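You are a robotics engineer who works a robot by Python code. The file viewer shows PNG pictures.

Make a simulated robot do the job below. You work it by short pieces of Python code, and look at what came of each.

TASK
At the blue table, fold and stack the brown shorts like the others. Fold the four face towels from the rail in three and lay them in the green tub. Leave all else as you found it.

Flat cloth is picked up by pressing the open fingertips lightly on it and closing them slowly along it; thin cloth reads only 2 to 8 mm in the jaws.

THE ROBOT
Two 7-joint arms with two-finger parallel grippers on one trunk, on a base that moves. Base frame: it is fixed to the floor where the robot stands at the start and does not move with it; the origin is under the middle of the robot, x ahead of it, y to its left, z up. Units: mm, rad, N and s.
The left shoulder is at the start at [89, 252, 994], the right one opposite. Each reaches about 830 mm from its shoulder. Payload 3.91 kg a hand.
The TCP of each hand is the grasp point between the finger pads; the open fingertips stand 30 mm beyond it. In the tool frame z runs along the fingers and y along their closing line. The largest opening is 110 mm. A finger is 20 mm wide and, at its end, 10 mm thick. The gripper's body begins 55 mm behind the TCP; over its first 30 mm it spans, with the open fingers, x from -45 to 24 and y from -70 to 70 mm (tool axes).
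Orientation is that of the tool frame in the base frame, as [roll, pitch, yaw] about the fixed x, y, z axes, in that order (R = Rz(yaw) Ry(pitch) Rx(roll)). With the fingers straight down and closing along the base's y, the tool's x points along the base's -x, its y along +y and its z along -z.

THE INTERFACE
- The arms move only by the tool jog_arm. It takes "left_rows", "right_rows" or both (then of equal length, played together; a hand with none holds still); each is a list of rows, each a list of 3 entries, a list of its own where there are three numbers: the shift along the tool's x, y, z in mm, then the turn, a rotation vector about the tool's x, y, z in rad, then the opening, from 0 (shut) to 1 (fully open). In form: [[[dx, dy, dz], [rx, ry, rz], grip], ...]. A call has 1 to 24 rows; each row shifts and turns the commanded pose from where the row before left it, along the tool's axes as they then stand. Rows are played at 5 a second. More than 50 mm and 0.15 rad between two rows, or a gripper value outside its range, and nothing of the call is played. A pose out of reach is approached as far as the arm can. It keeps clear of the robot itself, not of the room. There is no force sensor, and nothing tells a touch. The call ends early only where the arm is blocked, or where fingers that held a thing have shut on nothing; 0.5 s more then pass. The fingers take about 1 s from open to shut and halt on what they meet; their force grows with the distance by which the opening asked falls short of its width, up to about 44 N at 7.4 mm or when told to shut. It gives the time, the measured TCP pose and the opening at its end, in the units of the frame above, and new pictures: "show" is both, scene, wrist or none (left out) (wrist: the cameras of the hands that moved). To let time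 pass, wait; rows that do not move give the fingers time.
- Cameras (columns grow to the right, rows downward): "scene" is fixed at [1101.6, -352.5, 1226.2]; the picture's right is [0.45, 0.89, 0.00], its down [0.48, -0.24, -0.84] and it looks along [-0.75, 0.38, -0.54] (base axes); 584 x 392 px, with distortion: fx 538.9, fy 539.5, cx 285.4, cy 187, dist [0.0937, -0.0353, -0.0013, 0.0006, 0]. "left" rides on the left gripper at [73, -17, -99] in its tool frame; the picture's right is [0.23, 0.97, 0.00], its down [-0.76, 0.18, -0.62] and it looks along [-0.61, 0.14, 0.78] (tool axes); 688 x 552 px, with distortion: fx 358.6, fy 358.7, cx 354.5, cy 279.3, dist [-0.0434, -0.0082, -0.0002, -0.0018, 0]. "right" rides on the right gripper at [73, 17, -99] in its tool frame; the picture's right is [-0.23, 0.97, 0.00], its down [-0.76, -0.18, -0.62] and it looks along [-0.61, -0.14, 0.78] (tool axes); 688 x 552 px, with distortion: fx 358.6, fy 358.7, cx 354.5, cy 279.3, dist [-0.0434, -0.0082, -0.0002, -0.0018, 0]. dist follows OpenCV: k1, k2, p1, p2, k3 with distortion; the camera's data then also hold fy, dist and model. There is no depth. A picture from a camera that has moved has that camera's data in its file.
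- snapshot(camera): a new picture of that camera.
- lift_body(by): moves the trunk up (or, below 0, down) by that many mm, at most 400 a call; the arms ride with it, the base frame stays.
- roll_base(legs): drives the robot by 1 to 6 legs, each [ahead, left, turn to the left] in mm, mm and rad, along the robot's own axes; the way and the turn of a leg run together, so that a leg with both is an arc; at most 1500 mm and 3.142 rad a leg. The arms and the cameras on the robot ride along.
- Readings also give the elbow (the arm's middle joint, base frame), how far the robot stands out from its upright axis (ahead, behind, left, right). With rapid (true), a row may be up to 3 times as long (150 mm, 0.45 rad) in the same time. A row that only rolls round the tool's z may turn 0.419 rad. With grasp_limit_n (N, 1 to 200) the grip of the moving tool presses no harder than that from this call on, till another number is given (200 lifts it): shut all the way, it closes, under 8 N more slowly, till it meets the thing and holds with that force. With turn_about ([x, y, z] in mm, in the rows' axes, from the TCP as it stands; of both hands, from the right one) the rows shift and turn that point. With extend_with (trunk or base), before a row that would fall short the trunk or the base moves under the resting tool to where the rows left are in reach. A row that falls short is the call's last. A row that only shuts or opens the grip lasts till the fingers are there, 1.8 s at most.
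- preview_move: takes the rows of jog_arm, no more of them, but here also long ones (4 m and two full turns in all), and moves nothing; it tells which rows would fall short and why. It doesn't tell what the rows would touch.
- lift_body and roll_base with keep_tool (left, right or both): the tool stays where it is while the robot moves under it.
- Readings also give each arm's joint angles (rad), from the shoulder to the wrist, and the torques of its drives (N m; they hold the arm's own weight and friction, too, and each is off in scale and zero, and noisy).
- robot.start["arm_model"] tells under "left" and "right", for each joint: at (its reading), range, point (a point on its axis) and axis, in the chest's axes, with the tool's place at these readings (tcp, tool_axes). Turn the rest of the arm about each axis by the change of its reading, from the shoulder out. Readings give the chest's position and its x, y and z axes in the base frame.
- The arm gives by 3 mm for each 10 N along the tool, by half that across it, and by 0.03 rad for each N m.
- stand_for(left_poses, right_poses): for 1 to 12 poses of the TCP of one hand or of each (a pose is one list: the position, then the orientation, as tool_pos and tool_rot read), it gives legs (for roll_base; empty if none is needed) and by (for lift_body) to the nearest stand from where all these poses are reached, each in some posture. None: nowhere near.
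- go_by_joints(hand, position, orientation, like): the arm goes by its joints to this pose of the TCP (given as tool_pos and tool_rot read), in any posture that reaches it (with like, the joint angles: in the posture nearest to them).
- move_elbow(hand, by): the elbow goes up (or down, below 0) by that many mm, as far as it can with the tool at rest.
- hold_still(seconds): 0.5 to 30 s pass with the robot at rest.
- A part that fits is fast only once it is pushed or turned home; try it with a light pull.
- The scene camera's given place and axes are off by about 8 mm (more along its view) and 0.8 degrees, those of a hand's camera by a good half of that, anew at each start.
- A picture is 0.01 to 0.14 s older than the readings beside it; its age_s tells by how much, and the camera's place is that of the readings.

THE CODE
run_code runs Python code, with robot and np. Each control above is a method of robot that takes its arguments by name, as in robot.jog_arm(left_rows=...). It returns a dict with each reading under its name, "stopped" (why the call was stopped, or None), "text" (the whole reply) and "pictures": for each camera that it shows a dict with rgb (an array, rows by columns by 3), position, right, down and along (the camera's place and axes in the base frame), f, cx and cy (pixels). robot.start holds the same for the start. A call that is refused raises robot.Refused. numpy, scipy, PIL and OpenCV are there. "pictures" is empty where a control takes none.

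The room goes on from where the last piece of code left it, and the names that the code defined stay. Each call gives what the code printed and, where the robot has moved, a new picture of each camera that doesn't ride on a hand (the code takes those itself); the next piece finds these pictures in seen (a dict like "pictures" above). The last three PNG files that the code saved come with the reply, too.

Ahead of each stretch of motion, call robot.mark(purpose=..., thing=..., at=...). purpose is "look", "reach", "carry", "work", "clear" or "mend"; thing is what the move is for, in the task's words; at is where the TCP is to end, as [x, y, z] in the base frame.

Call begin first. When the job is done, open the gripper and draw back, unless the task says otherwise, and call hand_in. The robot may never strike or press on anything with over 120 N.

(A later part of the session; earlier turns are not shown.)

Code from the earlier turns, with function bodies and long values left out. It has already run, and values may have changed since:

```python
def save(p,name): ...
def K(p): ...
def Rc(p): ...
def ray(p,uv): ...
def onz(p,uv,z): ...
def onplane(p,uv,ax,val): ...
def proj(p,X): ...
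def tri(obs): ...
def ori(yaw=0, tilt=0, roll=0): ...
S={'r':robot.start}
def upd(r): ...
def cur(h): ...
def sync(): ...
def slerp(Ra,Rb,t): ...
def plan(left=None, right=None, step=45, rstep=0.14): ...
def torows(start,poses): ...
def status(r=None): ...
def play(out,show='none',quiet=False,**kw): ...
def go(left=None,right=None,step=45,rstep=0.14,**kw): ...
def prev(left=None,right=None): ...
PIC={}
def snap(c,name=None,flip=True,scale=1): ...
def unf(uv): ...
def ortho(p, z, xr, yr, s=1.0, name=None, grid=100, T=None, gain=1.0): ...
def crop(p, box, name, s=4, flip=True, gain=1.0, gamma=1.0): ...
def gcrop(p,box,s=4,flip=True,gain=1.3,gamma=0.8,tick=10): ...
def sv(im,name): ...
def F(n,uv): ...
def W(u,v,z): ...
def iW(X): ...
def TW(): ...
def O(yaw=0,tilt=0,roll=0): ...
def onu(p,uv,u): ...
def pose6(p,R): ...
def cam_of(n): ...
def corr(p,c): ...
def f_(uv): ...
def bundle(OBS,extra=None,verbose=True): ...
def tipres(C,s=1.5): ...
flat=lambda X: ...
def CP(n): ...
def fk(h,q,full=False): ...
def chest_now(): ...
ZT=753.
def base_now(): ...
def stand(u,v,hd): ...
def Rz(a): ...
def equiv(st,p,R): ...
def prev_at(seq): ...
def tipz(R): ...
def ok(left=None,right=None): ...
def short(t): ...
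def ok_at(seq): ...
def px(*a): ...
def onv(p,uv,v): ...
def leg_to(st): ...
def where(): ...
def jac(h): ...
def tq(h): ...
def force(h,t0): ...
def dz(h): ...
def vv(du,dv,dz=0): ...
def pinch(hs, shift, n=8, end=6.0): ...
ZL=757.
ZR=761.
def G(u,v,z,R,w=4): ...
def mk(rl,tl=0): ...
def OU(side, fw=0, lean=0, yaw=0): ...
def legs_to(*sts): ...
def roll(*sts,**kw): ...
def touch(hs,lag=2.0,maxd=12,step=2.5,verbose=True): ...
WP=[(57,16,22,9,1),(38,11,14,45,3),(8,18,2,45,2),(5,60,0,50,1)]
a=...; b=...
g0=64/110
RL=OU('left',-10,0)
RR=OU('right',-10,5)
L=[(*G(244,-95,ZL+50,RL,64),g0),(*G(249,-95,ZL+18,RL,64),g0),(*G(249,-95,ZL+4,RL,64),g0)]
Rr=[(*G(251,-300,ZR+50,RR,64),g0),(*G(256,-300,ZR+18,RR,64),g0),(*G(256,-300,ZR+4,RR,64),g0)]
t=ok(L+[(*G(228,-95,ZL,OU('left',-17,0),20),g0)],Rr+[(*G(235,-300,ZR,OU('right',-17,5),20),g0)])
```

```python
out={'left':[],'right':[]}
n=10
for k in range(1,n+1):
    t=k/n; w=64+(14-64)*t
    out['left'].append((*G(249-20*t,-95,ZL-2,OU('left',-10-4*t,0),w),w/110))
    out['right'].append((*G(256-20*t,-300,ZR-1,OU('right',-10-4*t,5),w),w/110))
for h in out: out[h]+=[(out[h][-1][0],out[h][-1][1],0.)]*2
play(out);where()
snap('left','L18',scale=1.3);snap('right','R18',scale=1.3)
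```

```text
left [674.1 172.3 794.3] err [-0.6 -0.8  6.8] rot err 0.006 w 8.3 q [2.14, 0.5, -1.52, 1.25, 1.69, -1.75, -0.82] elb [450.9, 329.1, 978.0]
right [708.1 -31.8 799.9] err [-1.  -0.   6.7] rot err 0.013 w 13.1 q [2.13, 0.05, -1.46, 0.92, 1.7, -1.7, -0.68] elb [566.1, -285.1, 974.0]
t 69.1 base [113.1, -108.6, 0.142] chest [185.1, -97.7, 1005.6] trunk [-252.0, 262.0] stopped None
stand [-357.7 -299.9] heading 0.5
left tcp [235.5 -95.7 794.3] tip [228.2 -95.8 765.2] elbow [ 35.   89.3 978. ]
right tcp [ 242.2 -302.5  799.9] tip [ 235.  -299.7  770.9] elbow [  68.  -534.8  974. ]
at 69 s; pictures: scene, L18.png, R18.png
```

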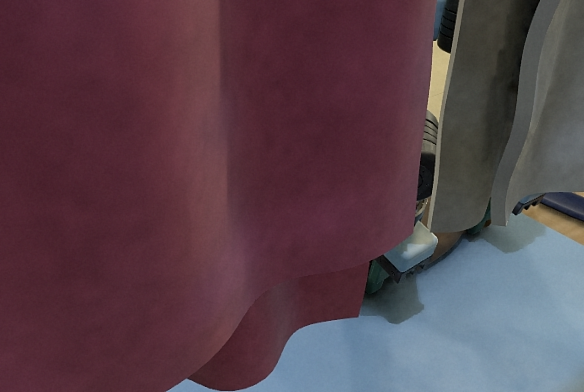

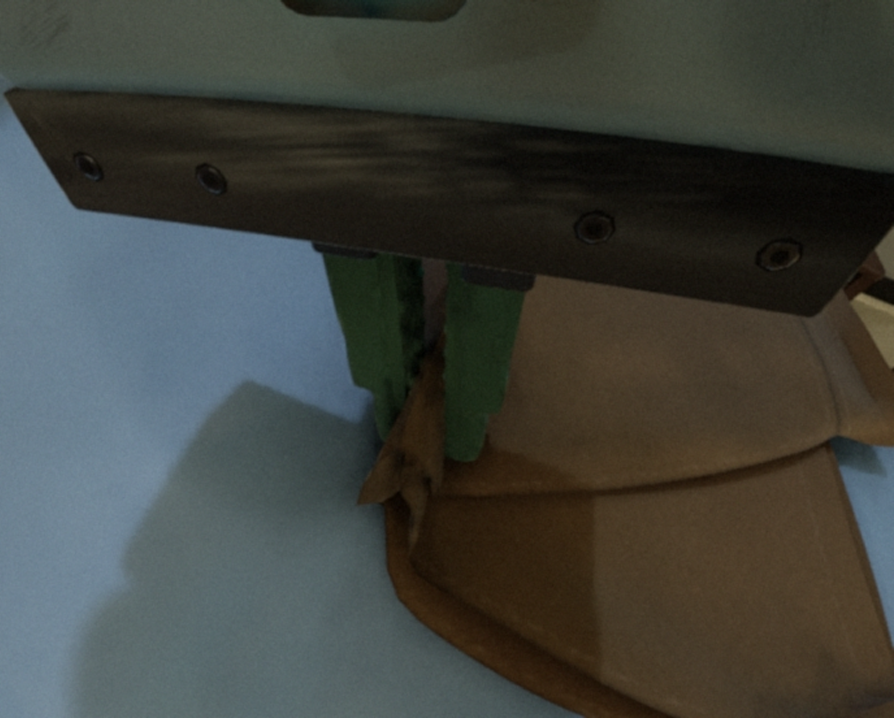

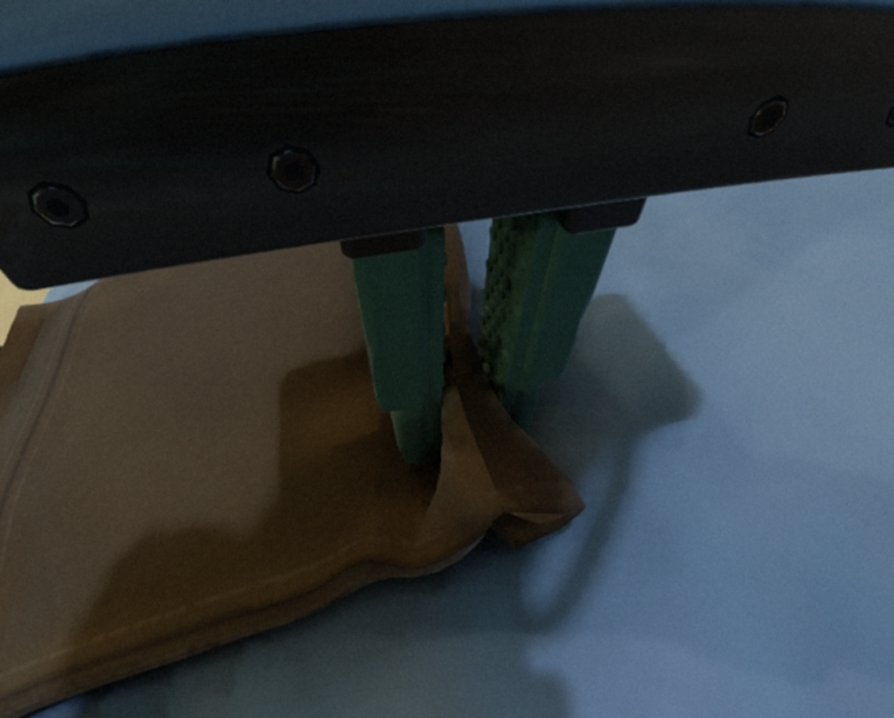

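```python
robot.mark(purpose='carry',thing='folded brown shorts',at=G(278,-825,ZL+40,OU('left',-15,0))[0].tolist())
WP=[(222,35,-10),(195,95,-4),(160,150,0)]
L=[(*G(u,-95,ZL+h,OU('left',f,0)),0) for u,h,f in WP];Rr=[(*G(u+7,-300,ZR+h,OU('right',f,5)),0) for u,h,f in WP]
go(L,Rr,step=30,rstep=0.1);where()
if S['r']['left_width']>5 and S['r']['right_width']>5:
    r=upd(robot.lift_body(by=125));print(r['text']);sync();where()
snap('left','L19',scale=1.3);snap('right','R19',scale=1.3)
```

```text
left [598.3 163.6 937. ] err [-0.9  0.6  0. ] rot err 0.003 w 8.0 q [2.38, 0.72, -1.41, 1.77, 1.77, -1.82, -0.49] elb [400.9, 387.2, 1047.0]
right [633.5 -41.9 941.9] err [-0.1 -0.   0.1] rot err 0.009 w 11.8 q [2.37, 0.24, -1.38, 1.5, 1.75, -1.73, -0.27] elb [567.1, -349.9, 1053.1]
t 71.2 base [113.0, -108.6, 0.142] chest [186.6, -97.3, 1004.9] trunk [-252.0, 262.0] stopped None
stand [-357.8 -299.9] heading 0.5
left tcp [159.2 -94.3 937. ] tip [159.2 -94.3 907. ] elbow [  -6.9  153.5 1047. ]
right tcp [ 166.9 -302.6  941.9] tip [ 166.8 -299.9  912. ] elbow [  60.4 -599.2 1053.1]
time_s: 73.4
left_tool_pos: [598.5, 163.2, 1061.0]
left_tool_rot: [-3.141, -0.002, 1.7]
left_width: 8.0
left_joint angles: [2.051, 0.628, -1.114, 1.681, 1.6, -2.014, -0.529]
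left_joint torques: [19.55, -0.55, 10.22, -0.36, -0.29, -0.08, -0.04]
left_elbow: [405.1, 364.0, 1118.9]
right_tool_pos: [633.5, -42.0, 1065.6]
right_tool_rot: [-3.142, 0.087, -1.436]
right_width: 11.8
right_joint angles: [2.011, 0.122, -1.023, 1.403, 1.433, -2.007, -0.33]
right_joint torques: [16.56, -0.64, 5.55, 1.98, -0.15, -0.2, 0.03]
right_elbow: [550.2, -316.0, 1107.2]
trunk travel left (down, up): [-377.0, 137.0]
robot x, y, heading: [113.1, -108.6, 0.142]
stands out: [580.0, 300.0, 500.0, 340.0]
chest position: [165.1, -100.5, 1122.1]
chest axes: [[0.8673, 0.123, -0.4824], [-0.1404, 0.9901, -0.0001], [0.4776, 0.0678, 0.876]]
stand [-357.7 -299.9] heading 0.5
left tcp [ 159.4  -94.7 1061. ] tip [ 159.4  -94.7 1031. ] elbow [  -5.8  129.9 1118.9]
right tcp [ 166.9 -302.7 1065.6] tip [ 166.9 -300.1 1035.7] elbow [  48.1 -563.3 1107.2]
at 74 s; pictures: scene, L19.png, R19.png
```

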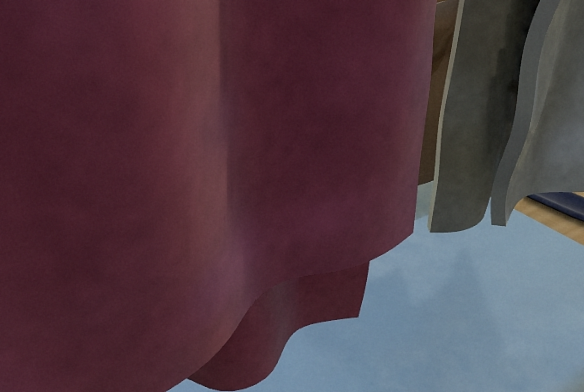

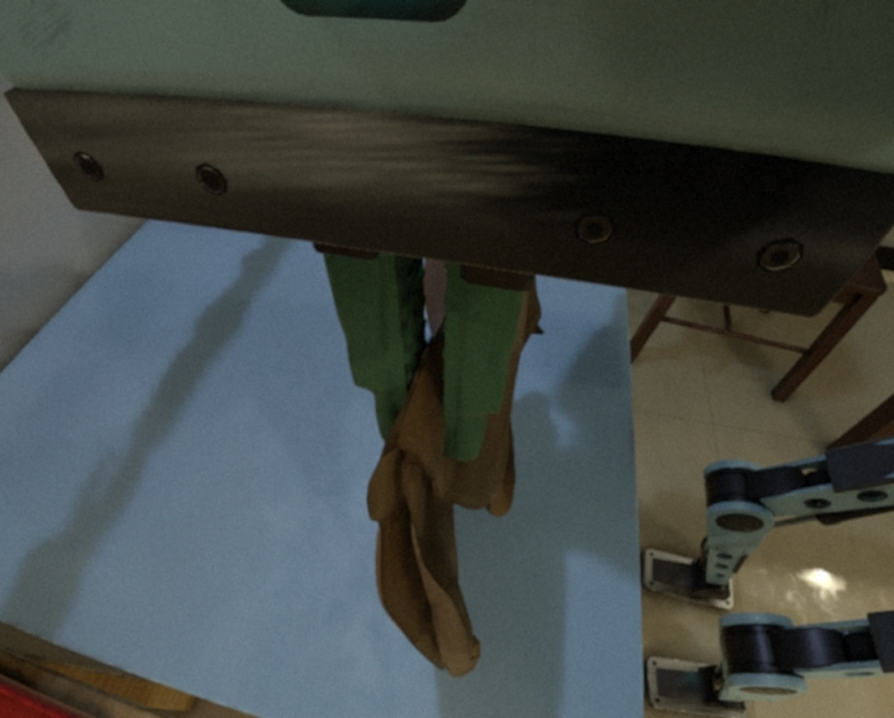

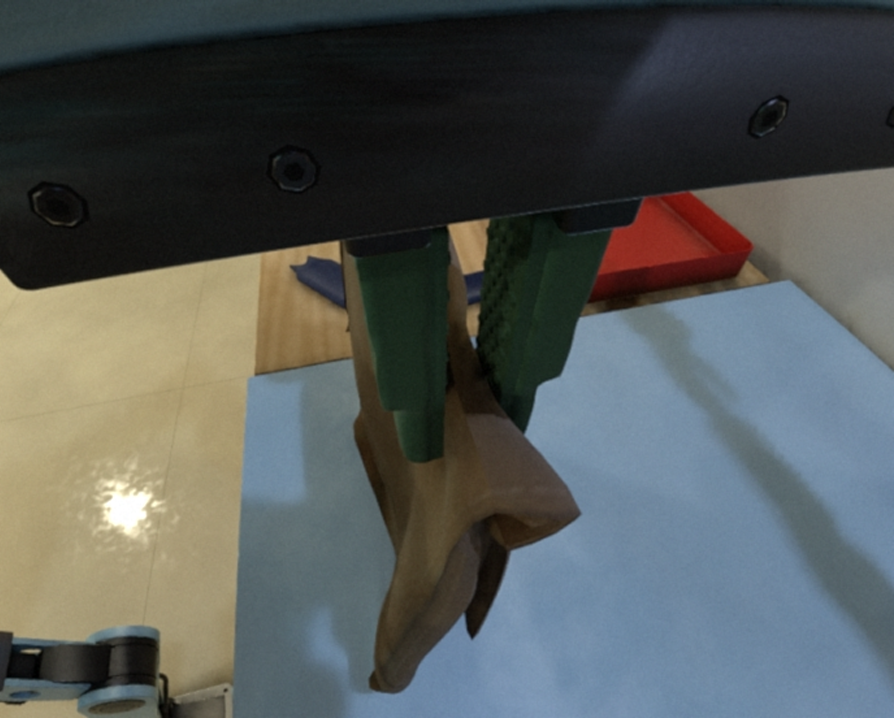

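```python
ZS=783.  # stack top as the hands read it
LAY=[(25,235,5),(35,205,5),(80,172,0),(135,122,-6),(190,75,-12),(240,36,-16),(274,14,-18)]
VL,VR=-825,-1030
for uc,vc,hd in [(-300,-720,0),(-330,-720,0),(-320,-720,-5),(-310,-700,-8),(-300,-690,-10),(-290,-670,-15)]:
    st=stand(uc,vc,hd)
    seq=[(st,G(u,VL,ZS+h,OU('left',f,0)),G(u+3,VR,ZS+h+3,OU('right',f,5))) for u,h,f in LAY]
    print(uc,vc,hd,ok_at(seq)[:200])
sv(gcrop(PIC['R3'],(420,120,688,420),3.5,gain=1.5,gamma=0.7),'c1')
```

```text
-300 -720 0 left hand would fall short: row 6, 7 (row 6: the arm would meet the robot's body; short by 26.0 mm and 0.035 rad; no clear posture reaches the last pose from here; it does with the base 100.0 mm ahead
-330 -720 0 left hand would fall short: row 6, 7 (row 6: the arm would meet the robot's body; short by 54.0 mm and 0.052 rad; no clear posture reaches the last pose from here; it does with the base 100.0 mm ahead
-320 -720 -5 left hand would fall short: row 7 (row 7: the arm is stretched; short by 44.0 mm and 0.035 rad; no clear posture reaches the last pose from here; it does with the base 71.0 mm ahead and -71.0 to the l
-310 -700 -8 left hand would fall short: row 7 (row 7: the arm is stretched; short by 31.0 mm and 0.035 rad; no clear posture reaches the last pose from here; it does with the base 71.0 mm ahead and -71.0 to the l
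-300 -690 -10 left hand would fall short: row 7 (row 7: the arm would meet the robot's body; short by 17.0 mm and 0.017 rad; the last pose is in reach with the trunk moved by -350.0 mm; with extend_with the robot l
-290 -670 -15 right hand would fall short: row 7 (row 7: the arm is stretched; short by 8.0 mm and 0.0 rad; the last pose is in reach with the trunk moved by -50.0 mm; with extend_with the robot looks for a place f
at 76 s; pictures: scene, c1.png
```

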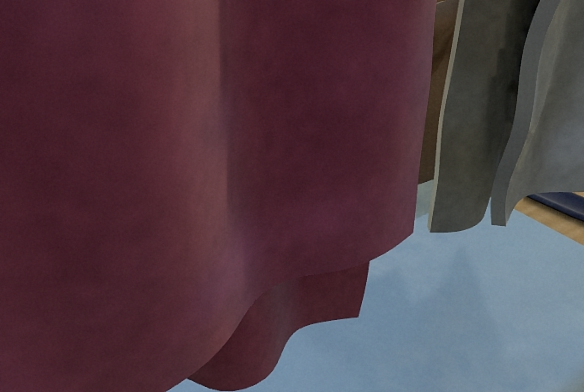

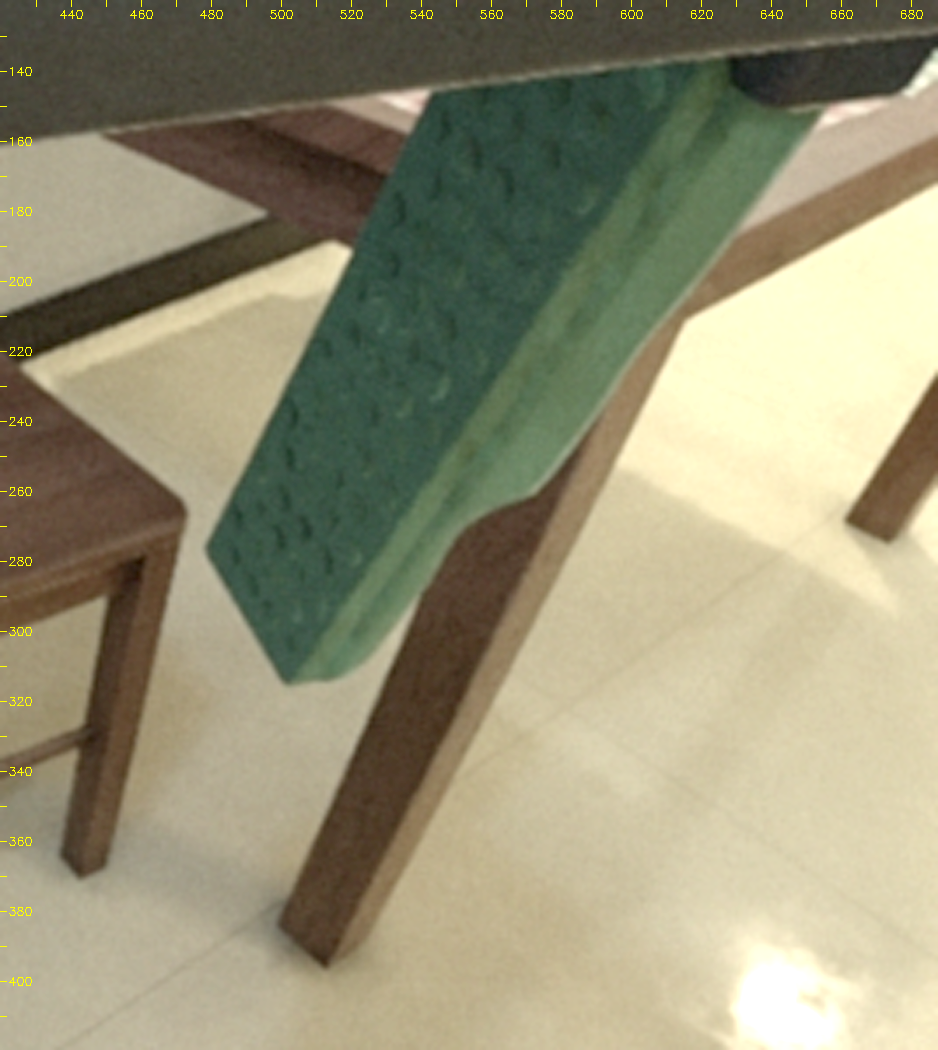

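```python
LAY=[(30,235,0),(38,205,0),(80,172,0),(135,122,-5),(190,75,-10),(240,36,-14),(274,14,-15)]
for uc,vc,hd in [(-260,-720,0),(-240,-720,0),(-270,-710,-4),(-250,-700,-5),(-270,-690,-8),(-230,-690,-5)]:
    st=stand(uc,vc,hd)
    seq=[(st,G(u,VL,ZS+h,OU('left',f,0)),G(u+3,VR,ZS+h+3,OU('right',f,5))) for u,h,f in LAY]
    print(uc,vc,hd,ok_at(seq)[:200])
```

```text
-260 -720 0 left hand would fall short: row 7 (row 7: the arm would meet the robot's body; short by 20.0 mm and 0.017 rad; no clear posture reaches the last pose from here; it does with the base 100.0 mm ahead an
-240 -720 0 right hand would fall short: row 1, 2 (row 1: joint 4 at its end (1 is at the shoulder); short by 7.0 mm and 0.0 rad; another posture of the arm reaches the last pose; with extend_with the robot looks
-270 -710 -4 left hand would fall short: row 7 (row 7: the arm would meet the robot's body; short by 4.0 mm and 0.0 rad; the last pose is in reach with the trunk moved by -350.0 mm; with extend_with the robot look
-250 -700 -5 every row is in reach
-270 -690 -8 every row is in reach
-230 -690 -5 every row is in reach
at 76 s; pictures: scene
```

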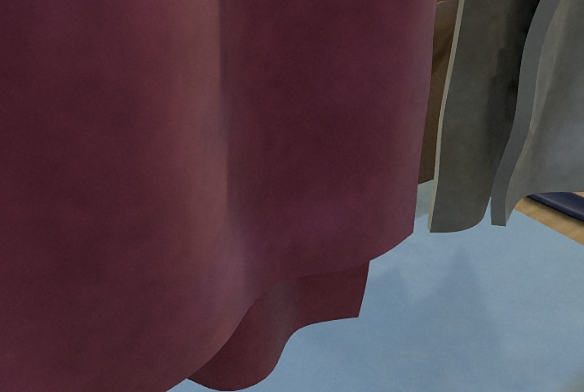

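```python
snap('scene','S19')
for u in (130,150,170): print(onu(CP('S19'),[(420,185),(433,180)],u))
roll(stand(-245,-690,-6))
snap('left','L20',scale=1.3);snap('right','R20',scale=1.3)
a=ortho(CP('L20'),780,(-50,450),(-1150,-650),1.3,None,grid=50,T=TW(),gain=1.8)
sv(a,'c1')
```

```text
[[ 130.  -115.5  794.4]
 [ 130.   -87.5  793.5]]
[[ 150.  -139.9  813.4]
 [ 150.  -113.1  812.5]]
[[ 170.  -164.3  832.4]
 [ 170.  -138.8  831.5]]
stand [-241.5 -690.2] heading -5.9
left tcp [ 290.3 -547.6 1061.1] tip [ 290.3 -547.5 1031.1] elbow [ 150.9 -306.4 1118.9]
right tcp [ 274.  -755.1 1066.3] tip [ 274.4 -752.5 1036.4] elbow [  127.8 -1000.8  1108. ]
t 80.1 stopped None 8.0 11.8
at 81 s; pictures: scene, L20.png, R20.png, c1.png
```

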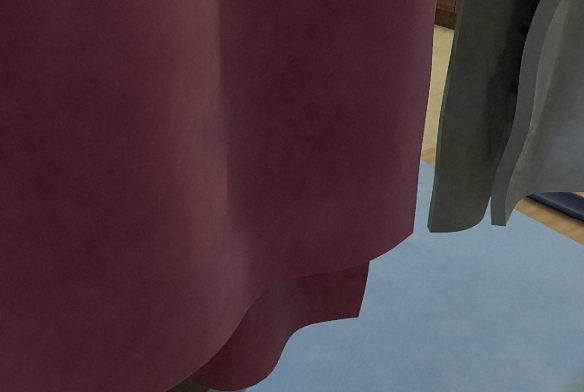

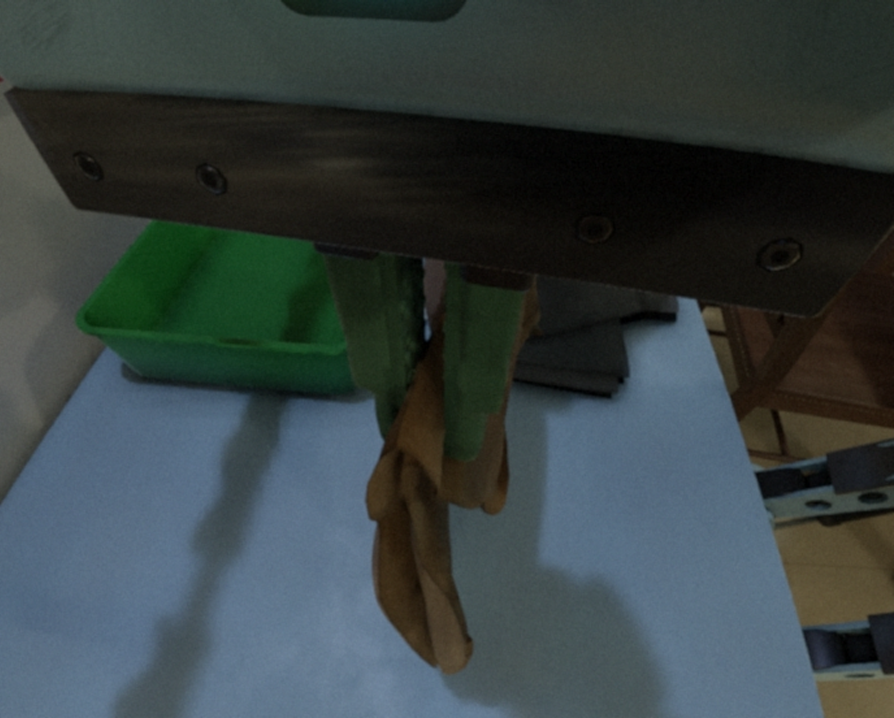

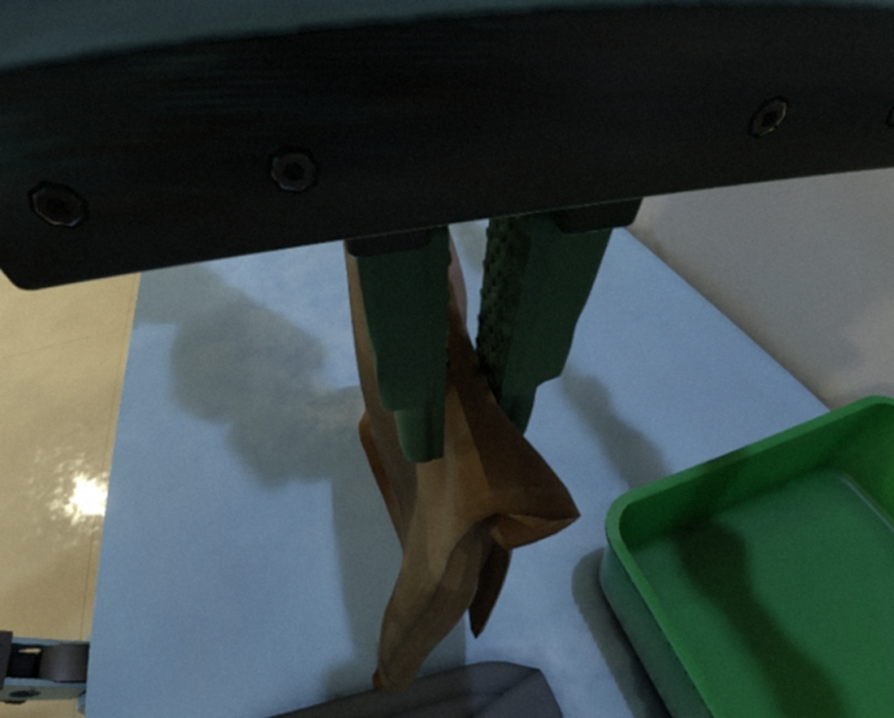

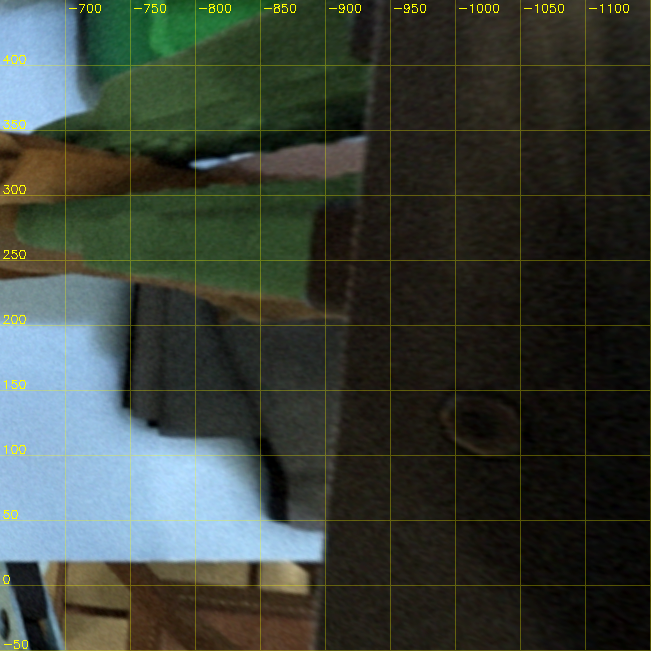

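```python
VL,VR=-821,-1026
def both(u,h,f,vl=None,vr=None,g=0,w=10,n=1):
    return (*G(u,VL if vl is None else vl,ZS+h,OU('left',f,0),w),g,n),(*G(u+4,VR if vr is None else vr,ZS+h+4,OU('right',f,5),w),g,n)
def gob(lst,**kw): return go([a for a,b in lst],[b for a,b in lst],**kw)
gob([both(130,252,0,-740,-945)],step=35);where()
if S['r']['right_elbow'][2]>1090:
    gob([both(34,245,0)],step=30);where()
snap('left','L21',scale=1.3);snap('right','R21',scale=1.3)
```

```text
left [ 654.7 -480.8 1065.2] err [-0.  -0.5  0.2] rot err 0.002 w 8.0 q [2.35, 0.22, -1.42, 1.87, 1.9, -1.69, 0.22] elb [653.0, -176.0, 1207.9]
right [ 685.8 -686.2 1070.2] err [-0.4 -0.6  0.4] rot err 0.002 w 11.8 q [2.17, 0.9, -1.2, 2.12, 1.9, -1.84, -0.39] elb [584.9, -970.9, 1146.9]
t 82.7 base [279.9, -480.3, 0.03] chest [327.5, -482.4, 1123.0] trunk [-377.0, 137.0] stopped None
stand [-241.5 -690.4] heading -5.9
left tcp [ 129.9 -740.5 1065.2] tip [ 129.9 -740.5 1035.2] elbow [ 168.5 -438.1 1207.9]
right tcp [ 133.6 -948.2 1070.2] tip [ 133.6 -945.6 1040.3] elbow [   -4.1 -1217.   1146.9]
left [ 569.2 -574.3 1057.9] err [-1.1 -1.  -0.1] rot err 0.002 w 8.0 q [2.42, -0.08, -1.41, 1.84, 1.93, -1.6, 0.48] elb [647.8, -276.1, 1227.9]
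right [ 601.1 -778.9 1063.1] err [-0.6 -0.3  0.3] rot err 0.004 w 11.8 q [2.17, 1.32, -1.12, 2.39, 2.05, -1.84, -0.52] elb [468.0, -1046.1, 1137.1]
t 84.3 base [279.9, -480.2, 0.03] chest [327.5, -482.5, 1122.5] trunk [-377.0, 137.0] stopped None
stand [-241.5 -690.3] heading -5.9
left tcp [  32.8 -821.9 1057.9] tip [  32.8 -821.9 1027.9] elbow [ 150.1 -536.7 1227.9]
right tcp [   37.4 -1028.9  1063.1] tip [   37.4 -1026.4  1033.2] elbow [ -129.9 -1276.1  1137.1]
at 85 s; pictures: scene, L21.png, R21.png
```

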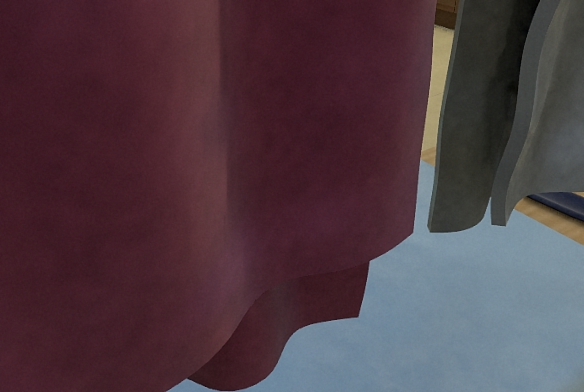

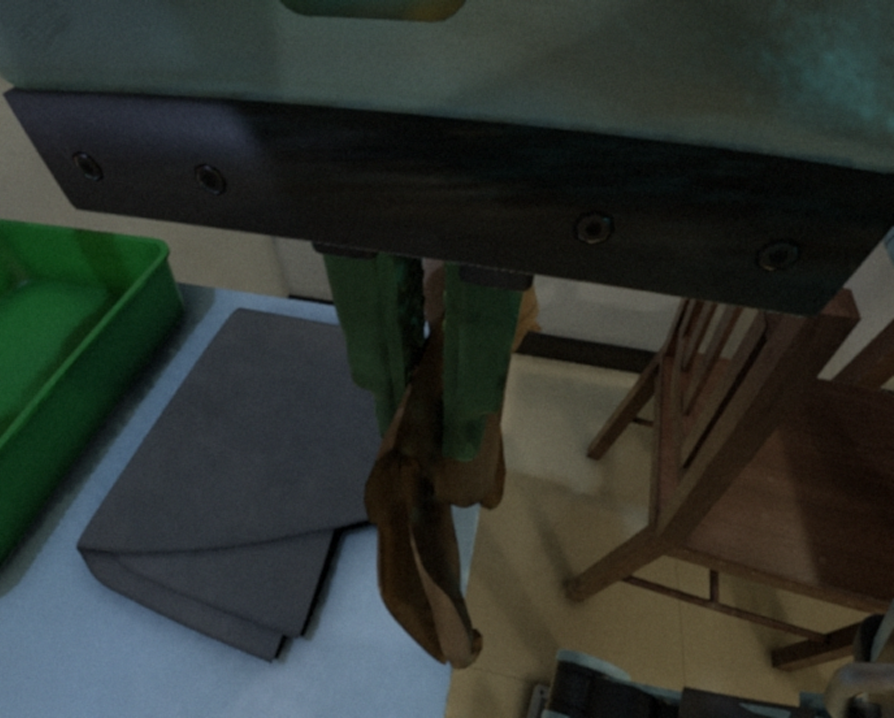

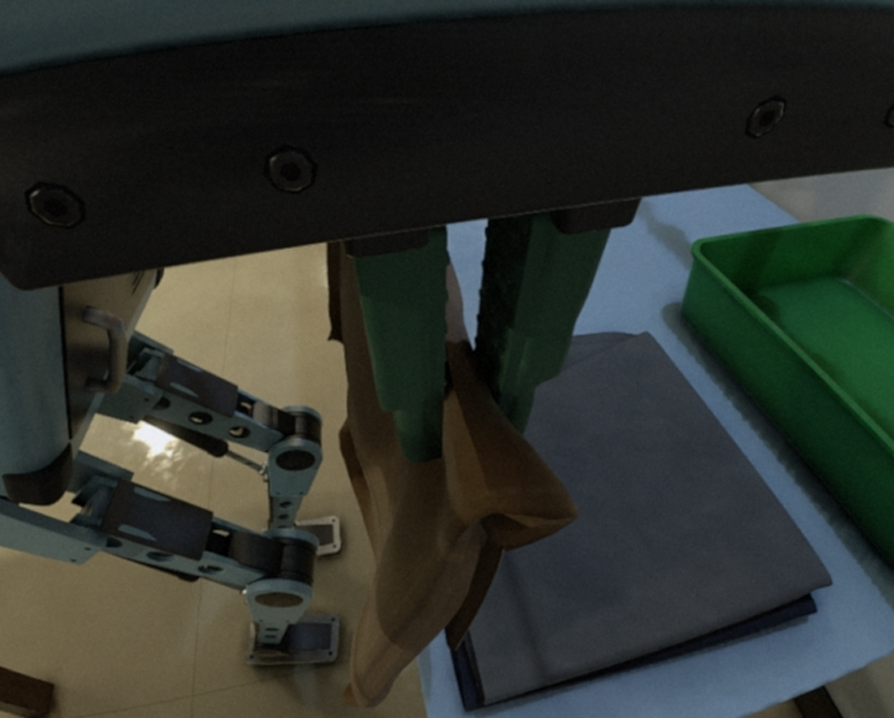

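```python
def q(n,s,*a): return unf(np.array(a,float)/s)
print('chair top',onv(CP('L21'),q('L21',1.3,(850,292),(858,320),(660,530)),-1035))
for nm,a,b in [('far right',(240,309),(831,582)),('far left',(79,547),(648,333))]:
    X,e=tri([(CP('L21'),q('',1.3,a)[0]),(CP('R21'),q('',1.3,b)[0])]);print(nm,iW(X),e)
for nm,a,b in [('tub near right rim',(166,245),None)]:
    print(nm,iW(onz(CP('L21'),q('',1.3,a),842)))
print('tub near left, far left',iW(onz(CP('R21'),q('',1.3,(693,243),(868,216)),845)))
a=ortho(CP('L21'),778,(-50,450),(-1150,-650),1.3,None,grid=50,T=TW(),gain=1.8)
b=ortho(CP('R21'),782,(-50,450),(-1150,-650),1.3,None,grid=50,T=TW(),gain=1.6)
sv(np.hstack([a,b]),'c1')
for z in (800,810): print(iW(onz(CP('R21'),q('',1.3,(358,705),(455,650)),z)),iW(onz(CP('L21'),q('',1.3,(492,505),(465,665)),z)))
```

```text
chair top [[ -211.6 -1035.    942.8]
 [ -232.4 -1035.    919.9]
 [ -252.8 -1035.    488.9]]
far right [  320.2 -1066.7   772.8] [array([2.3, 1.6]), array([ 4.1, -1.5])]
far left [ 326.5 -789.9  767.4] [array([2.5, 1.1]), array([ 1.7, -1. ])]
tub near right rim [[  388.  -1077.2   842. ]]
tub near left, far left [[ 388.5 -738.1  845. ]
 [ 642.2 -735.5  845. ]]
[[  -27.2 -1058.7   800. ]
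 [   37.2 -1042.9   800. ]] [[   1.9 -892.4  800. ]
 [   3.  -783.2  800. ]]
[[  -25.9 -1059.8   810. ]
 [   36.6 -1044.5   810. ]] [[   2.4 -888.3  810. ]
 [   3.4 -782.3  810. ]]
at 85 s; pictures: c1.png
```

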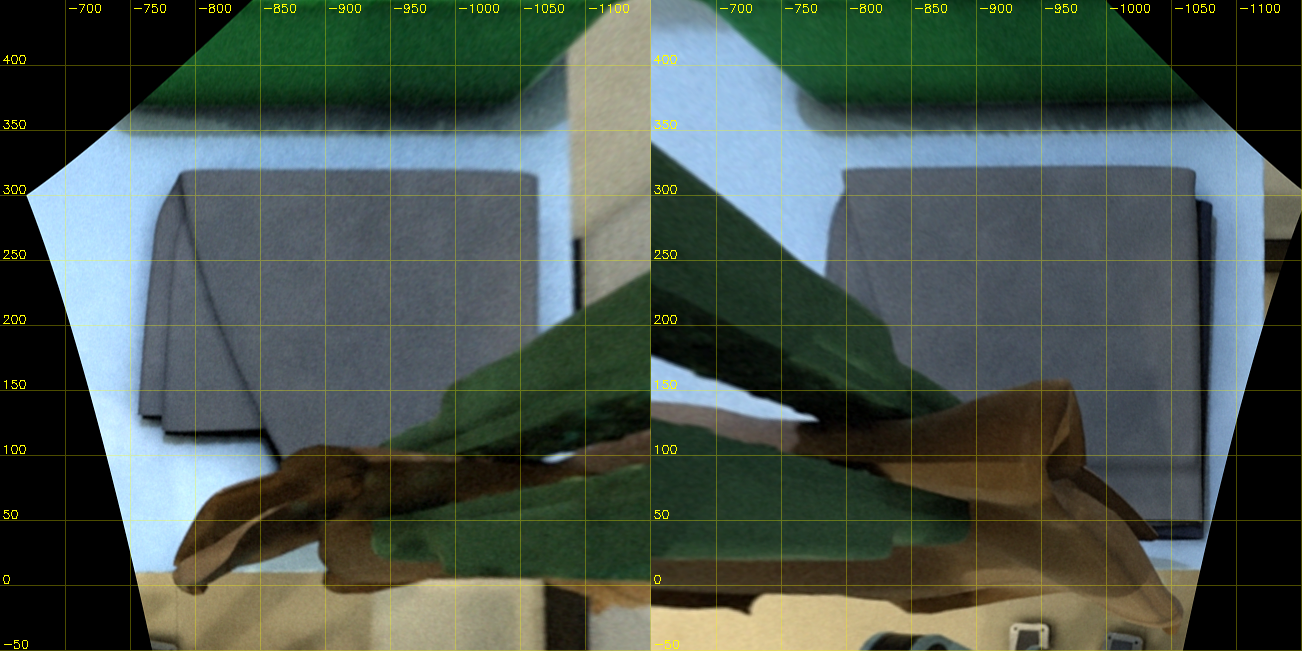

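```python
VL,VR=-820,-1025; ZS=780.
LAY=[(50,225,0),(85,180,0),(135,128,-5),(190,78,-10),(238,38,-14),(268,16,-16)]
seq=[both(*x) for x in LAY]
t=ok([a for a,b in seq],[b for a,b in seq]);print(t)
if 'every' in t:
    gob(seq,step=25,rstep=0.1);where()
    snap('left','L22',scale=1.3);snap('right','R22',scale=1.3)
    a=ortho(CP('L22'),788,(-50,450),(-1150,-650),1.3,None,grid=50,T=TW(),gain=1.8)
    b=ortho(CP('R22'),792,(-50,450),(-1150,-650),1.3,None,grid=50,T=TW(),gain=1.6)
    sv(np.hstack([a,b]),'c1')
```

```text
every row is in reach
left [ 808.5 -540.5  830.1] err [-1.8 -0.2  2. ] rot err 0.005 w 8.0 q [1.92, -0.17, -1.68, 0.78, 1.77, -1.54, -0.52] elb [658.9, -307.1, 1062.9]
right [ 840.1 -745.5  836.3] err [-1.6  0.   3.4] rot err 0.009 w 12.2 q [1.82, 0.66, -1.44, 1.25, 1.61, -1.7, -1.07] elb [629.9, -907.0, 1049.0]
t 90.6 base [279.8, -480.2, 0.03] chest [325.6, -481.9, 1123.7] trunk [-377.0, 137.0] stopped None
stand [-241.6 -690.3] heading -5.9
left tcp [ 274.5 -820.   830.1] tip [ 266.2 -820.1  801.2] elbow [ 157.  -568.9 1062.9]
right tcp [  278.7 -1027.4   836.3] tip [  270.2 -1024.7   807.6] elbow [   49.  -1159.7  1049. ]
at 91 s; pictures: scene, L22.png, R22.png, c1.png
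```

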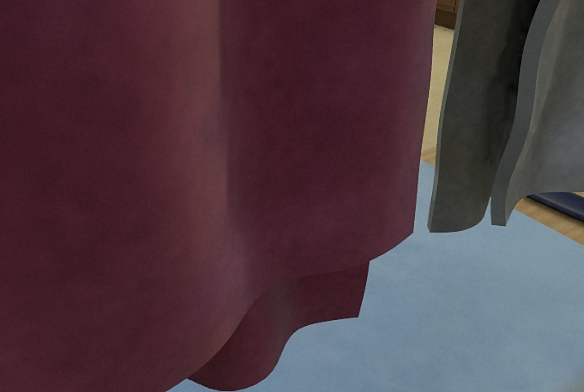

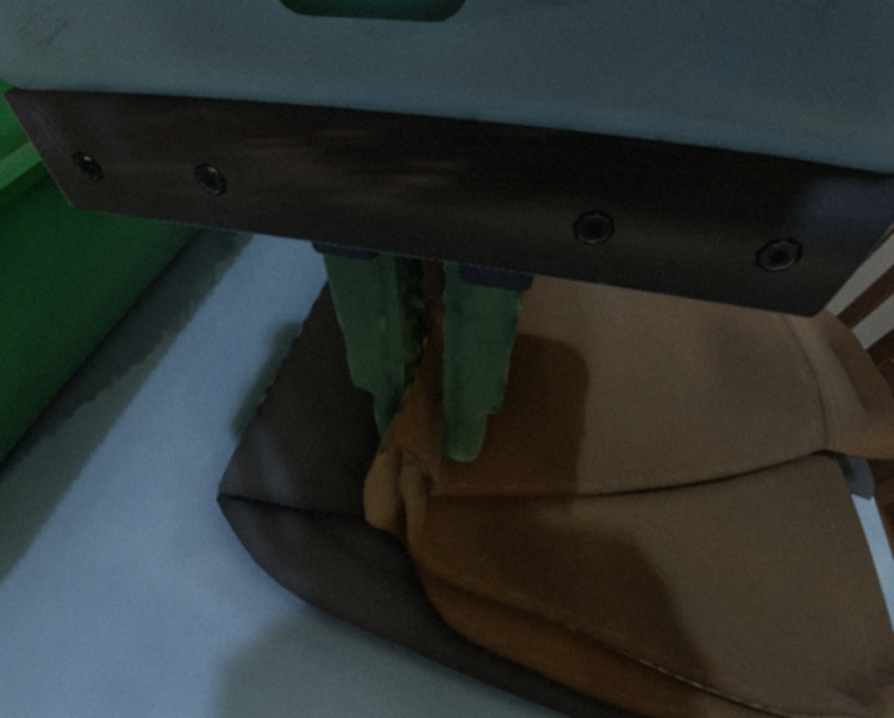

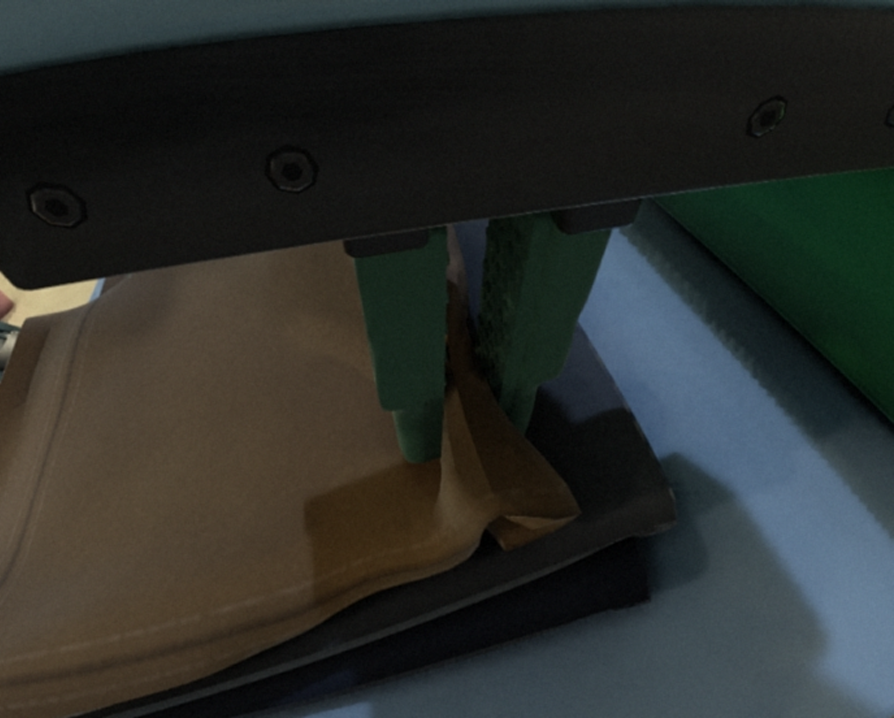

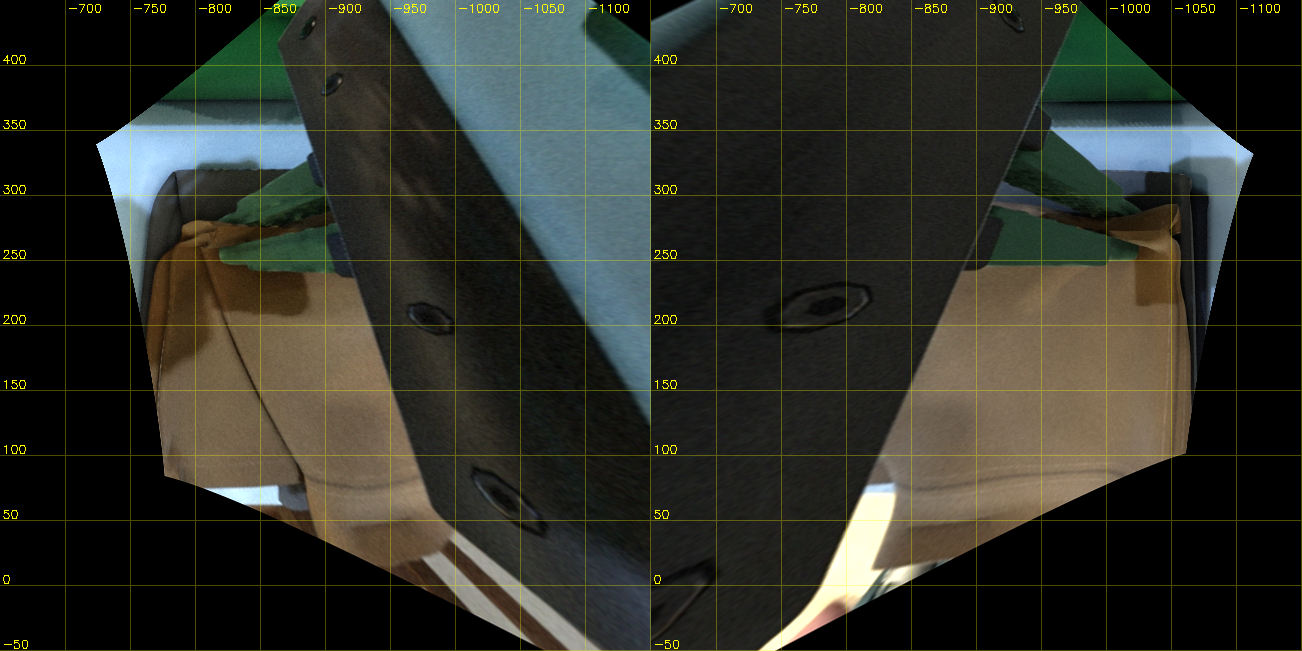

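```python
robot.mark(purpose='clear',thing='brown shorts on the stack',at=G(190,-760,ZS+200,OU('left',0,0))[0].tolist())
seq=[both(290,18,-6,g=56/110,w=56,n=3),both(300,45,0,g=62/110,w=62)]
seq.append(((*G(200,-770,ZS+190,OU('left',5,0)),90/110),(*G(200,-1010,ZS+190,OU('right',5,5)),90/110)))
t=ok([a for a,b in seq],[b for a,b in seq]);print(t)
if 'every' in t:
    gob(seq,step=35);where()
    snap('left','L23',scale=1.3);snap('right','R23',scale=1.3)
    a=ortho(CP('L23'),790,(-50,450),(-1150,-650),1.3,None,grid=50,T=TW(),gain=1.8)
    b=ortho(CP('R23'),794,(-50,450),(-1150,-650),1.3,None,grid=50,T=TW(),gain=1.6)
    sv(np.hstack([a,b]),'c1')
```

```text
every row is in reach
left [ 725.  -500.9 1001.1] err [-0.5  0.2  0.4] rot err 0.004 w 90.2 q [2.33, 0.16, -1.62, 1.7, 1.73, -1.53, 0.07] elb [660.2, -198.0, 1195.1]
right [ 757.2 -742.3 1002.1] err [-0.4 -0.7  0.7] rot err 0.005 w 90.2 q [2.04, 1.02, -1.28, 1.99, 1.65, -1.69, -0.7] elb [558.0, -997.1, 1114.0]
t 93.5 base [279.9, -480.2, 0.03] chest [327.3, -482.1, 1122.4] trunk [-377.0, 137.0] stopped None
stand [-241.5 -690.3] heading -5.9
left tcp [ 196.9 -769.7 1001.1] tip [ 199.6 -769.8  971.2] elbow [ 172.8 -460.9 1195.1]
right tcp [  196.9 -1013.2  1002.1] tip [  199.6 -1010.6   972.3] elbow [  -34.2 -1239.5  1114. ]
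at 93 s; pictures: scene, L23.png, R23.png, c1.png
```

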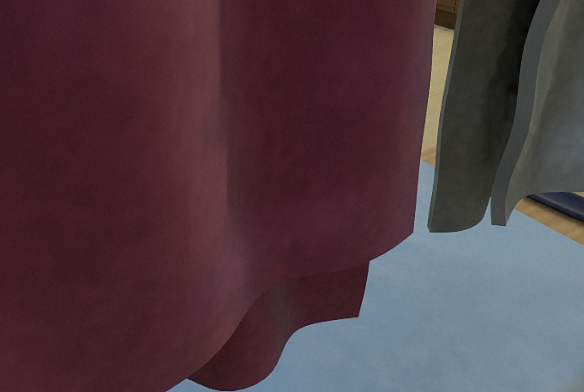

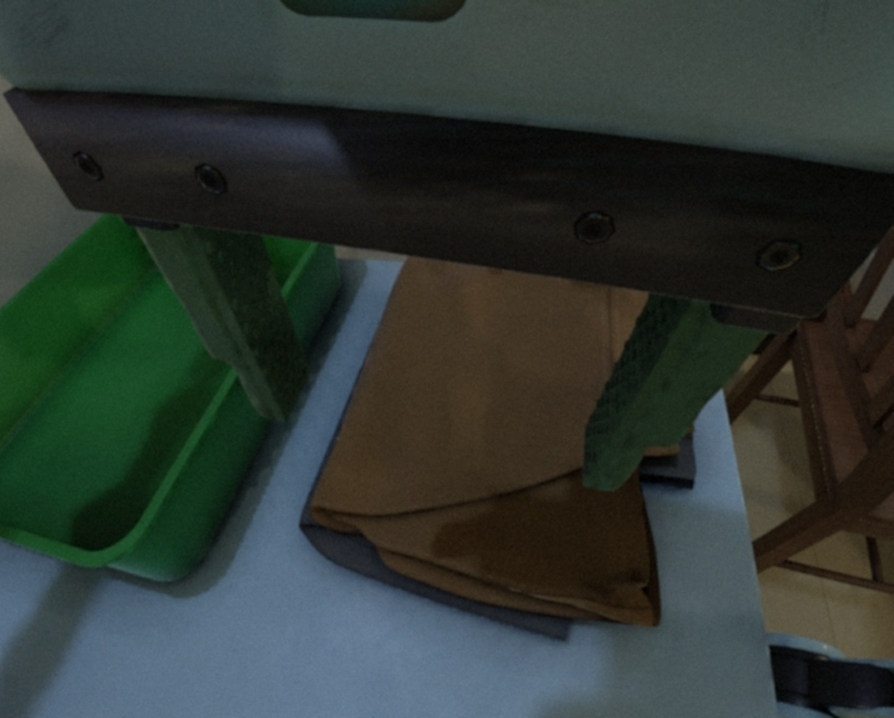

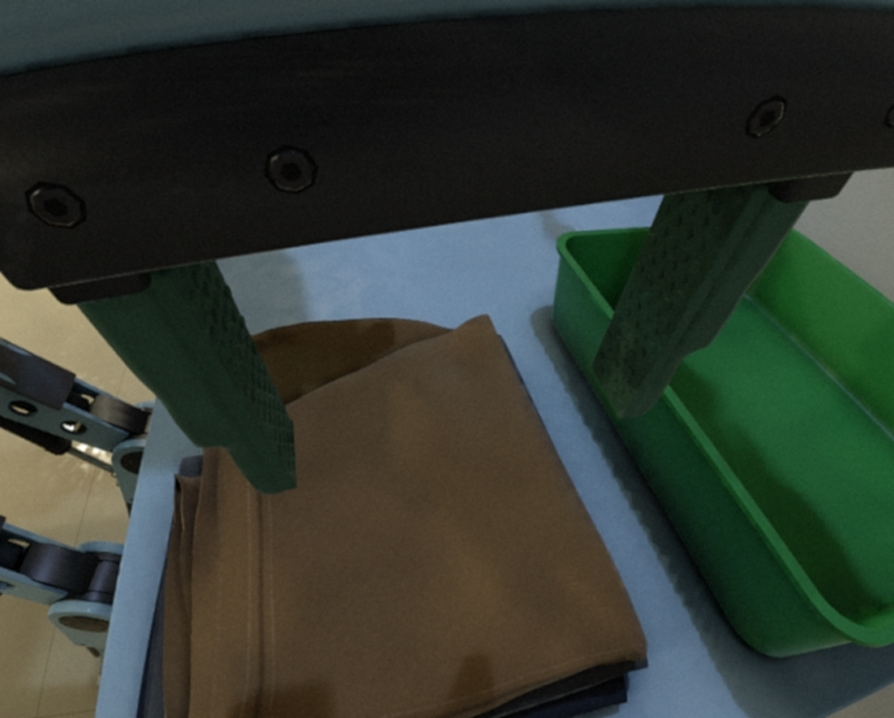

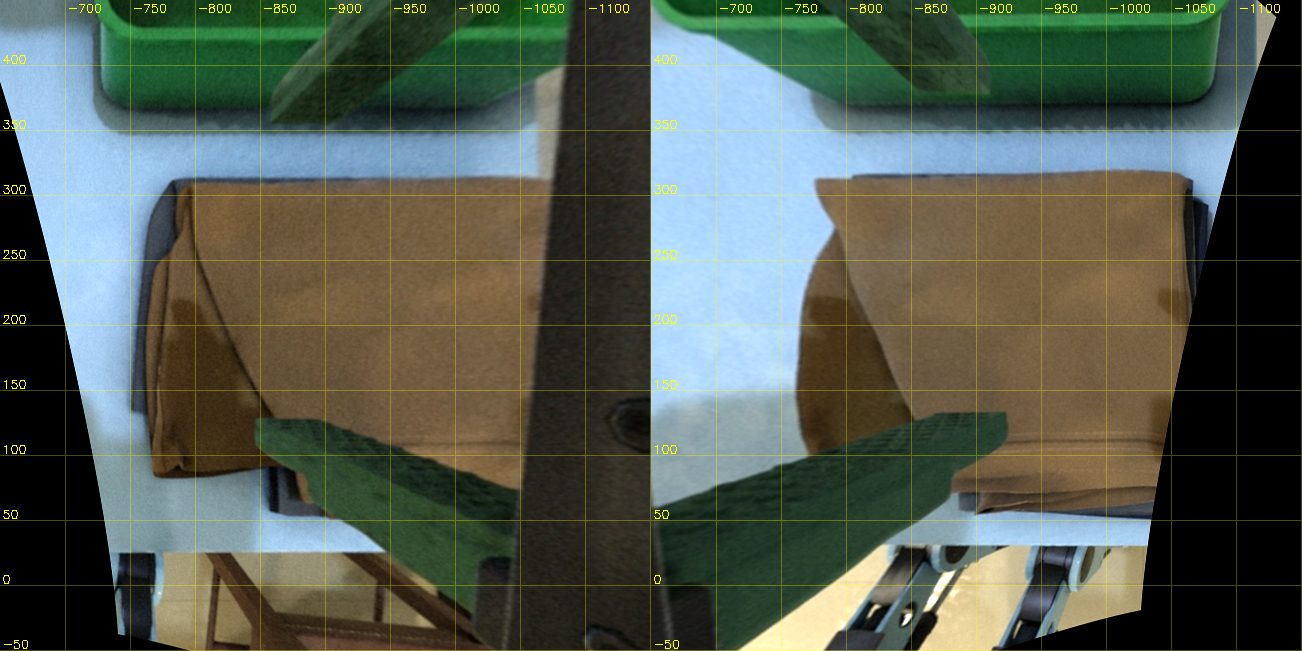

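```python
pts={'orange':[(433,351),(611,391),(388,528),(576,558)],'cream':[(648,398),(615,563),(777,589)],'pink':[(950,471),(797,603),(926,624)],'teal':[(962,476),(950,619),(940,594)]}
for k,v in pts.items(): print(k,onu(CP('L1'),q('',1.5,*v),490).tolist())
def towel_seq(st,vc,vlay,fwg,lean,upull,hw=98,zp=1190):
    f=lambda u,v,z,fw,ln=lean:(st,(W(u,v+hw,z)-30*OU('left',fw,ln)[:,2],OU('left',fw,ln)),(W(u,v-hw,z)-30*OU('right',fw,ln)[:,2],OU('right',fw,ln)))
    return [f(330,vc,1000,50,lean/2),f(420,vc,1030,100),f(455,vc,1060,fwg),f(495,vc,1112,fwg),f(400,(2*vc+vlay)/3,1150,110),f(280,vlay,zp,80),f(upull,vlay,zp,60),f(upull,vlay,1100,45),f(upull+130,vlay,950,25),f(upull+260,vlay,860,20),f(upull+110,vlay,780,30)]
for uc,vc_,hd in [(-241.5,-690,-5.9),(-300,-650,0),(-330,-650,0)]:
  for fwg,lean in [(140,25),(125,25),(125,10)]:
    print(uc,fwg,lean,ok_at(towel_seq(stand(uc,vc_,hd),-688,-610,fwg,lean,130))[:260])
```

```text
orange [[490.00000000000006, -30.94452028165982, 1311.852433637284], [490.0, -260.9971358997875, 1312.9552887044479], [490.00000000000006, -22.22994707634934, 1097.7229139189521], [490.00000000000006, -253.29540266597627, 1100.1396792154135]]
cream [[490.0000000000001, -312.3151603016466, 1314.9479191157996], [490.00000000000006, -304.9026323402756, 1101.9210068893367], [490.00000000000006, -540.6520504067938, 1102.0734677229088]]
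pink [[490.0, -814.7462078420605, 1311.9697926766598], [490.0, -574.9814801844757, 1087.7462704184502], [490.00000000000006, -802.1251940680244, 1084.1083159768473]]
teal [[489.9999999999999, -839.5422097436011, 1308.76691869376], [490.00000000000006, -847.3375010610778, 1095.9292028433995], [490.0000000000001, -821.6724472575858, 1129.8937734757637]]
-241.5 140 25 left hand would fall short: row 7, 8, 9 (row 7: joint 4 at its end (1 is at the shoulder); short by 136.0 mm and 0.314 rad; another posture of the arm reaches the last pose; with extend_with the robot looks for a place from which the rows are in reach)
right h
-241.5 125 25 left hand would fall short: row 7, 8, 9 (row 7: joint 4 at its end (1 is at the shoulder); short by 136.0 mm and 0.314 rad; another posture of the arm reaches the last pose; with extend_with the robot looks for a place from which the rows are in reach)
right h
-241.5 125 10 left hand would fall short: row 6, 7, 8, 9 (row 6: joint 4 at its end (1 is at the shoulder); short by 25.0 mm and 0.087 rad; another posture of the arm reaches the last pose; with extend_with the robot looks for a place from which the rows are in reach)
right
-300 140 25 every row is in reach
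-300 125 25 every row is in reach
-300 125 10 right hand would fall short: row 7 (row 7: the arm would meet the robot's body; short by 11.0 mm and 0.017 rad; another posture of the arm reaches the last pose; with extend_with the robot looks for a place from which the rows are in reach)
-330 140 25 left hand would fall short: row 4 (row 4: the arm is stretched; short by 33.0 mm and 0.0 rad; another posture of the arm reaches the last pose; with extend_with the robot looks for a place from which the rows are in reach)
right hand would fall short: row 4 (r
-330 125 25 every row is in reach
-330 125 10 every row is in reach
at 93 s; pictures: scene
```

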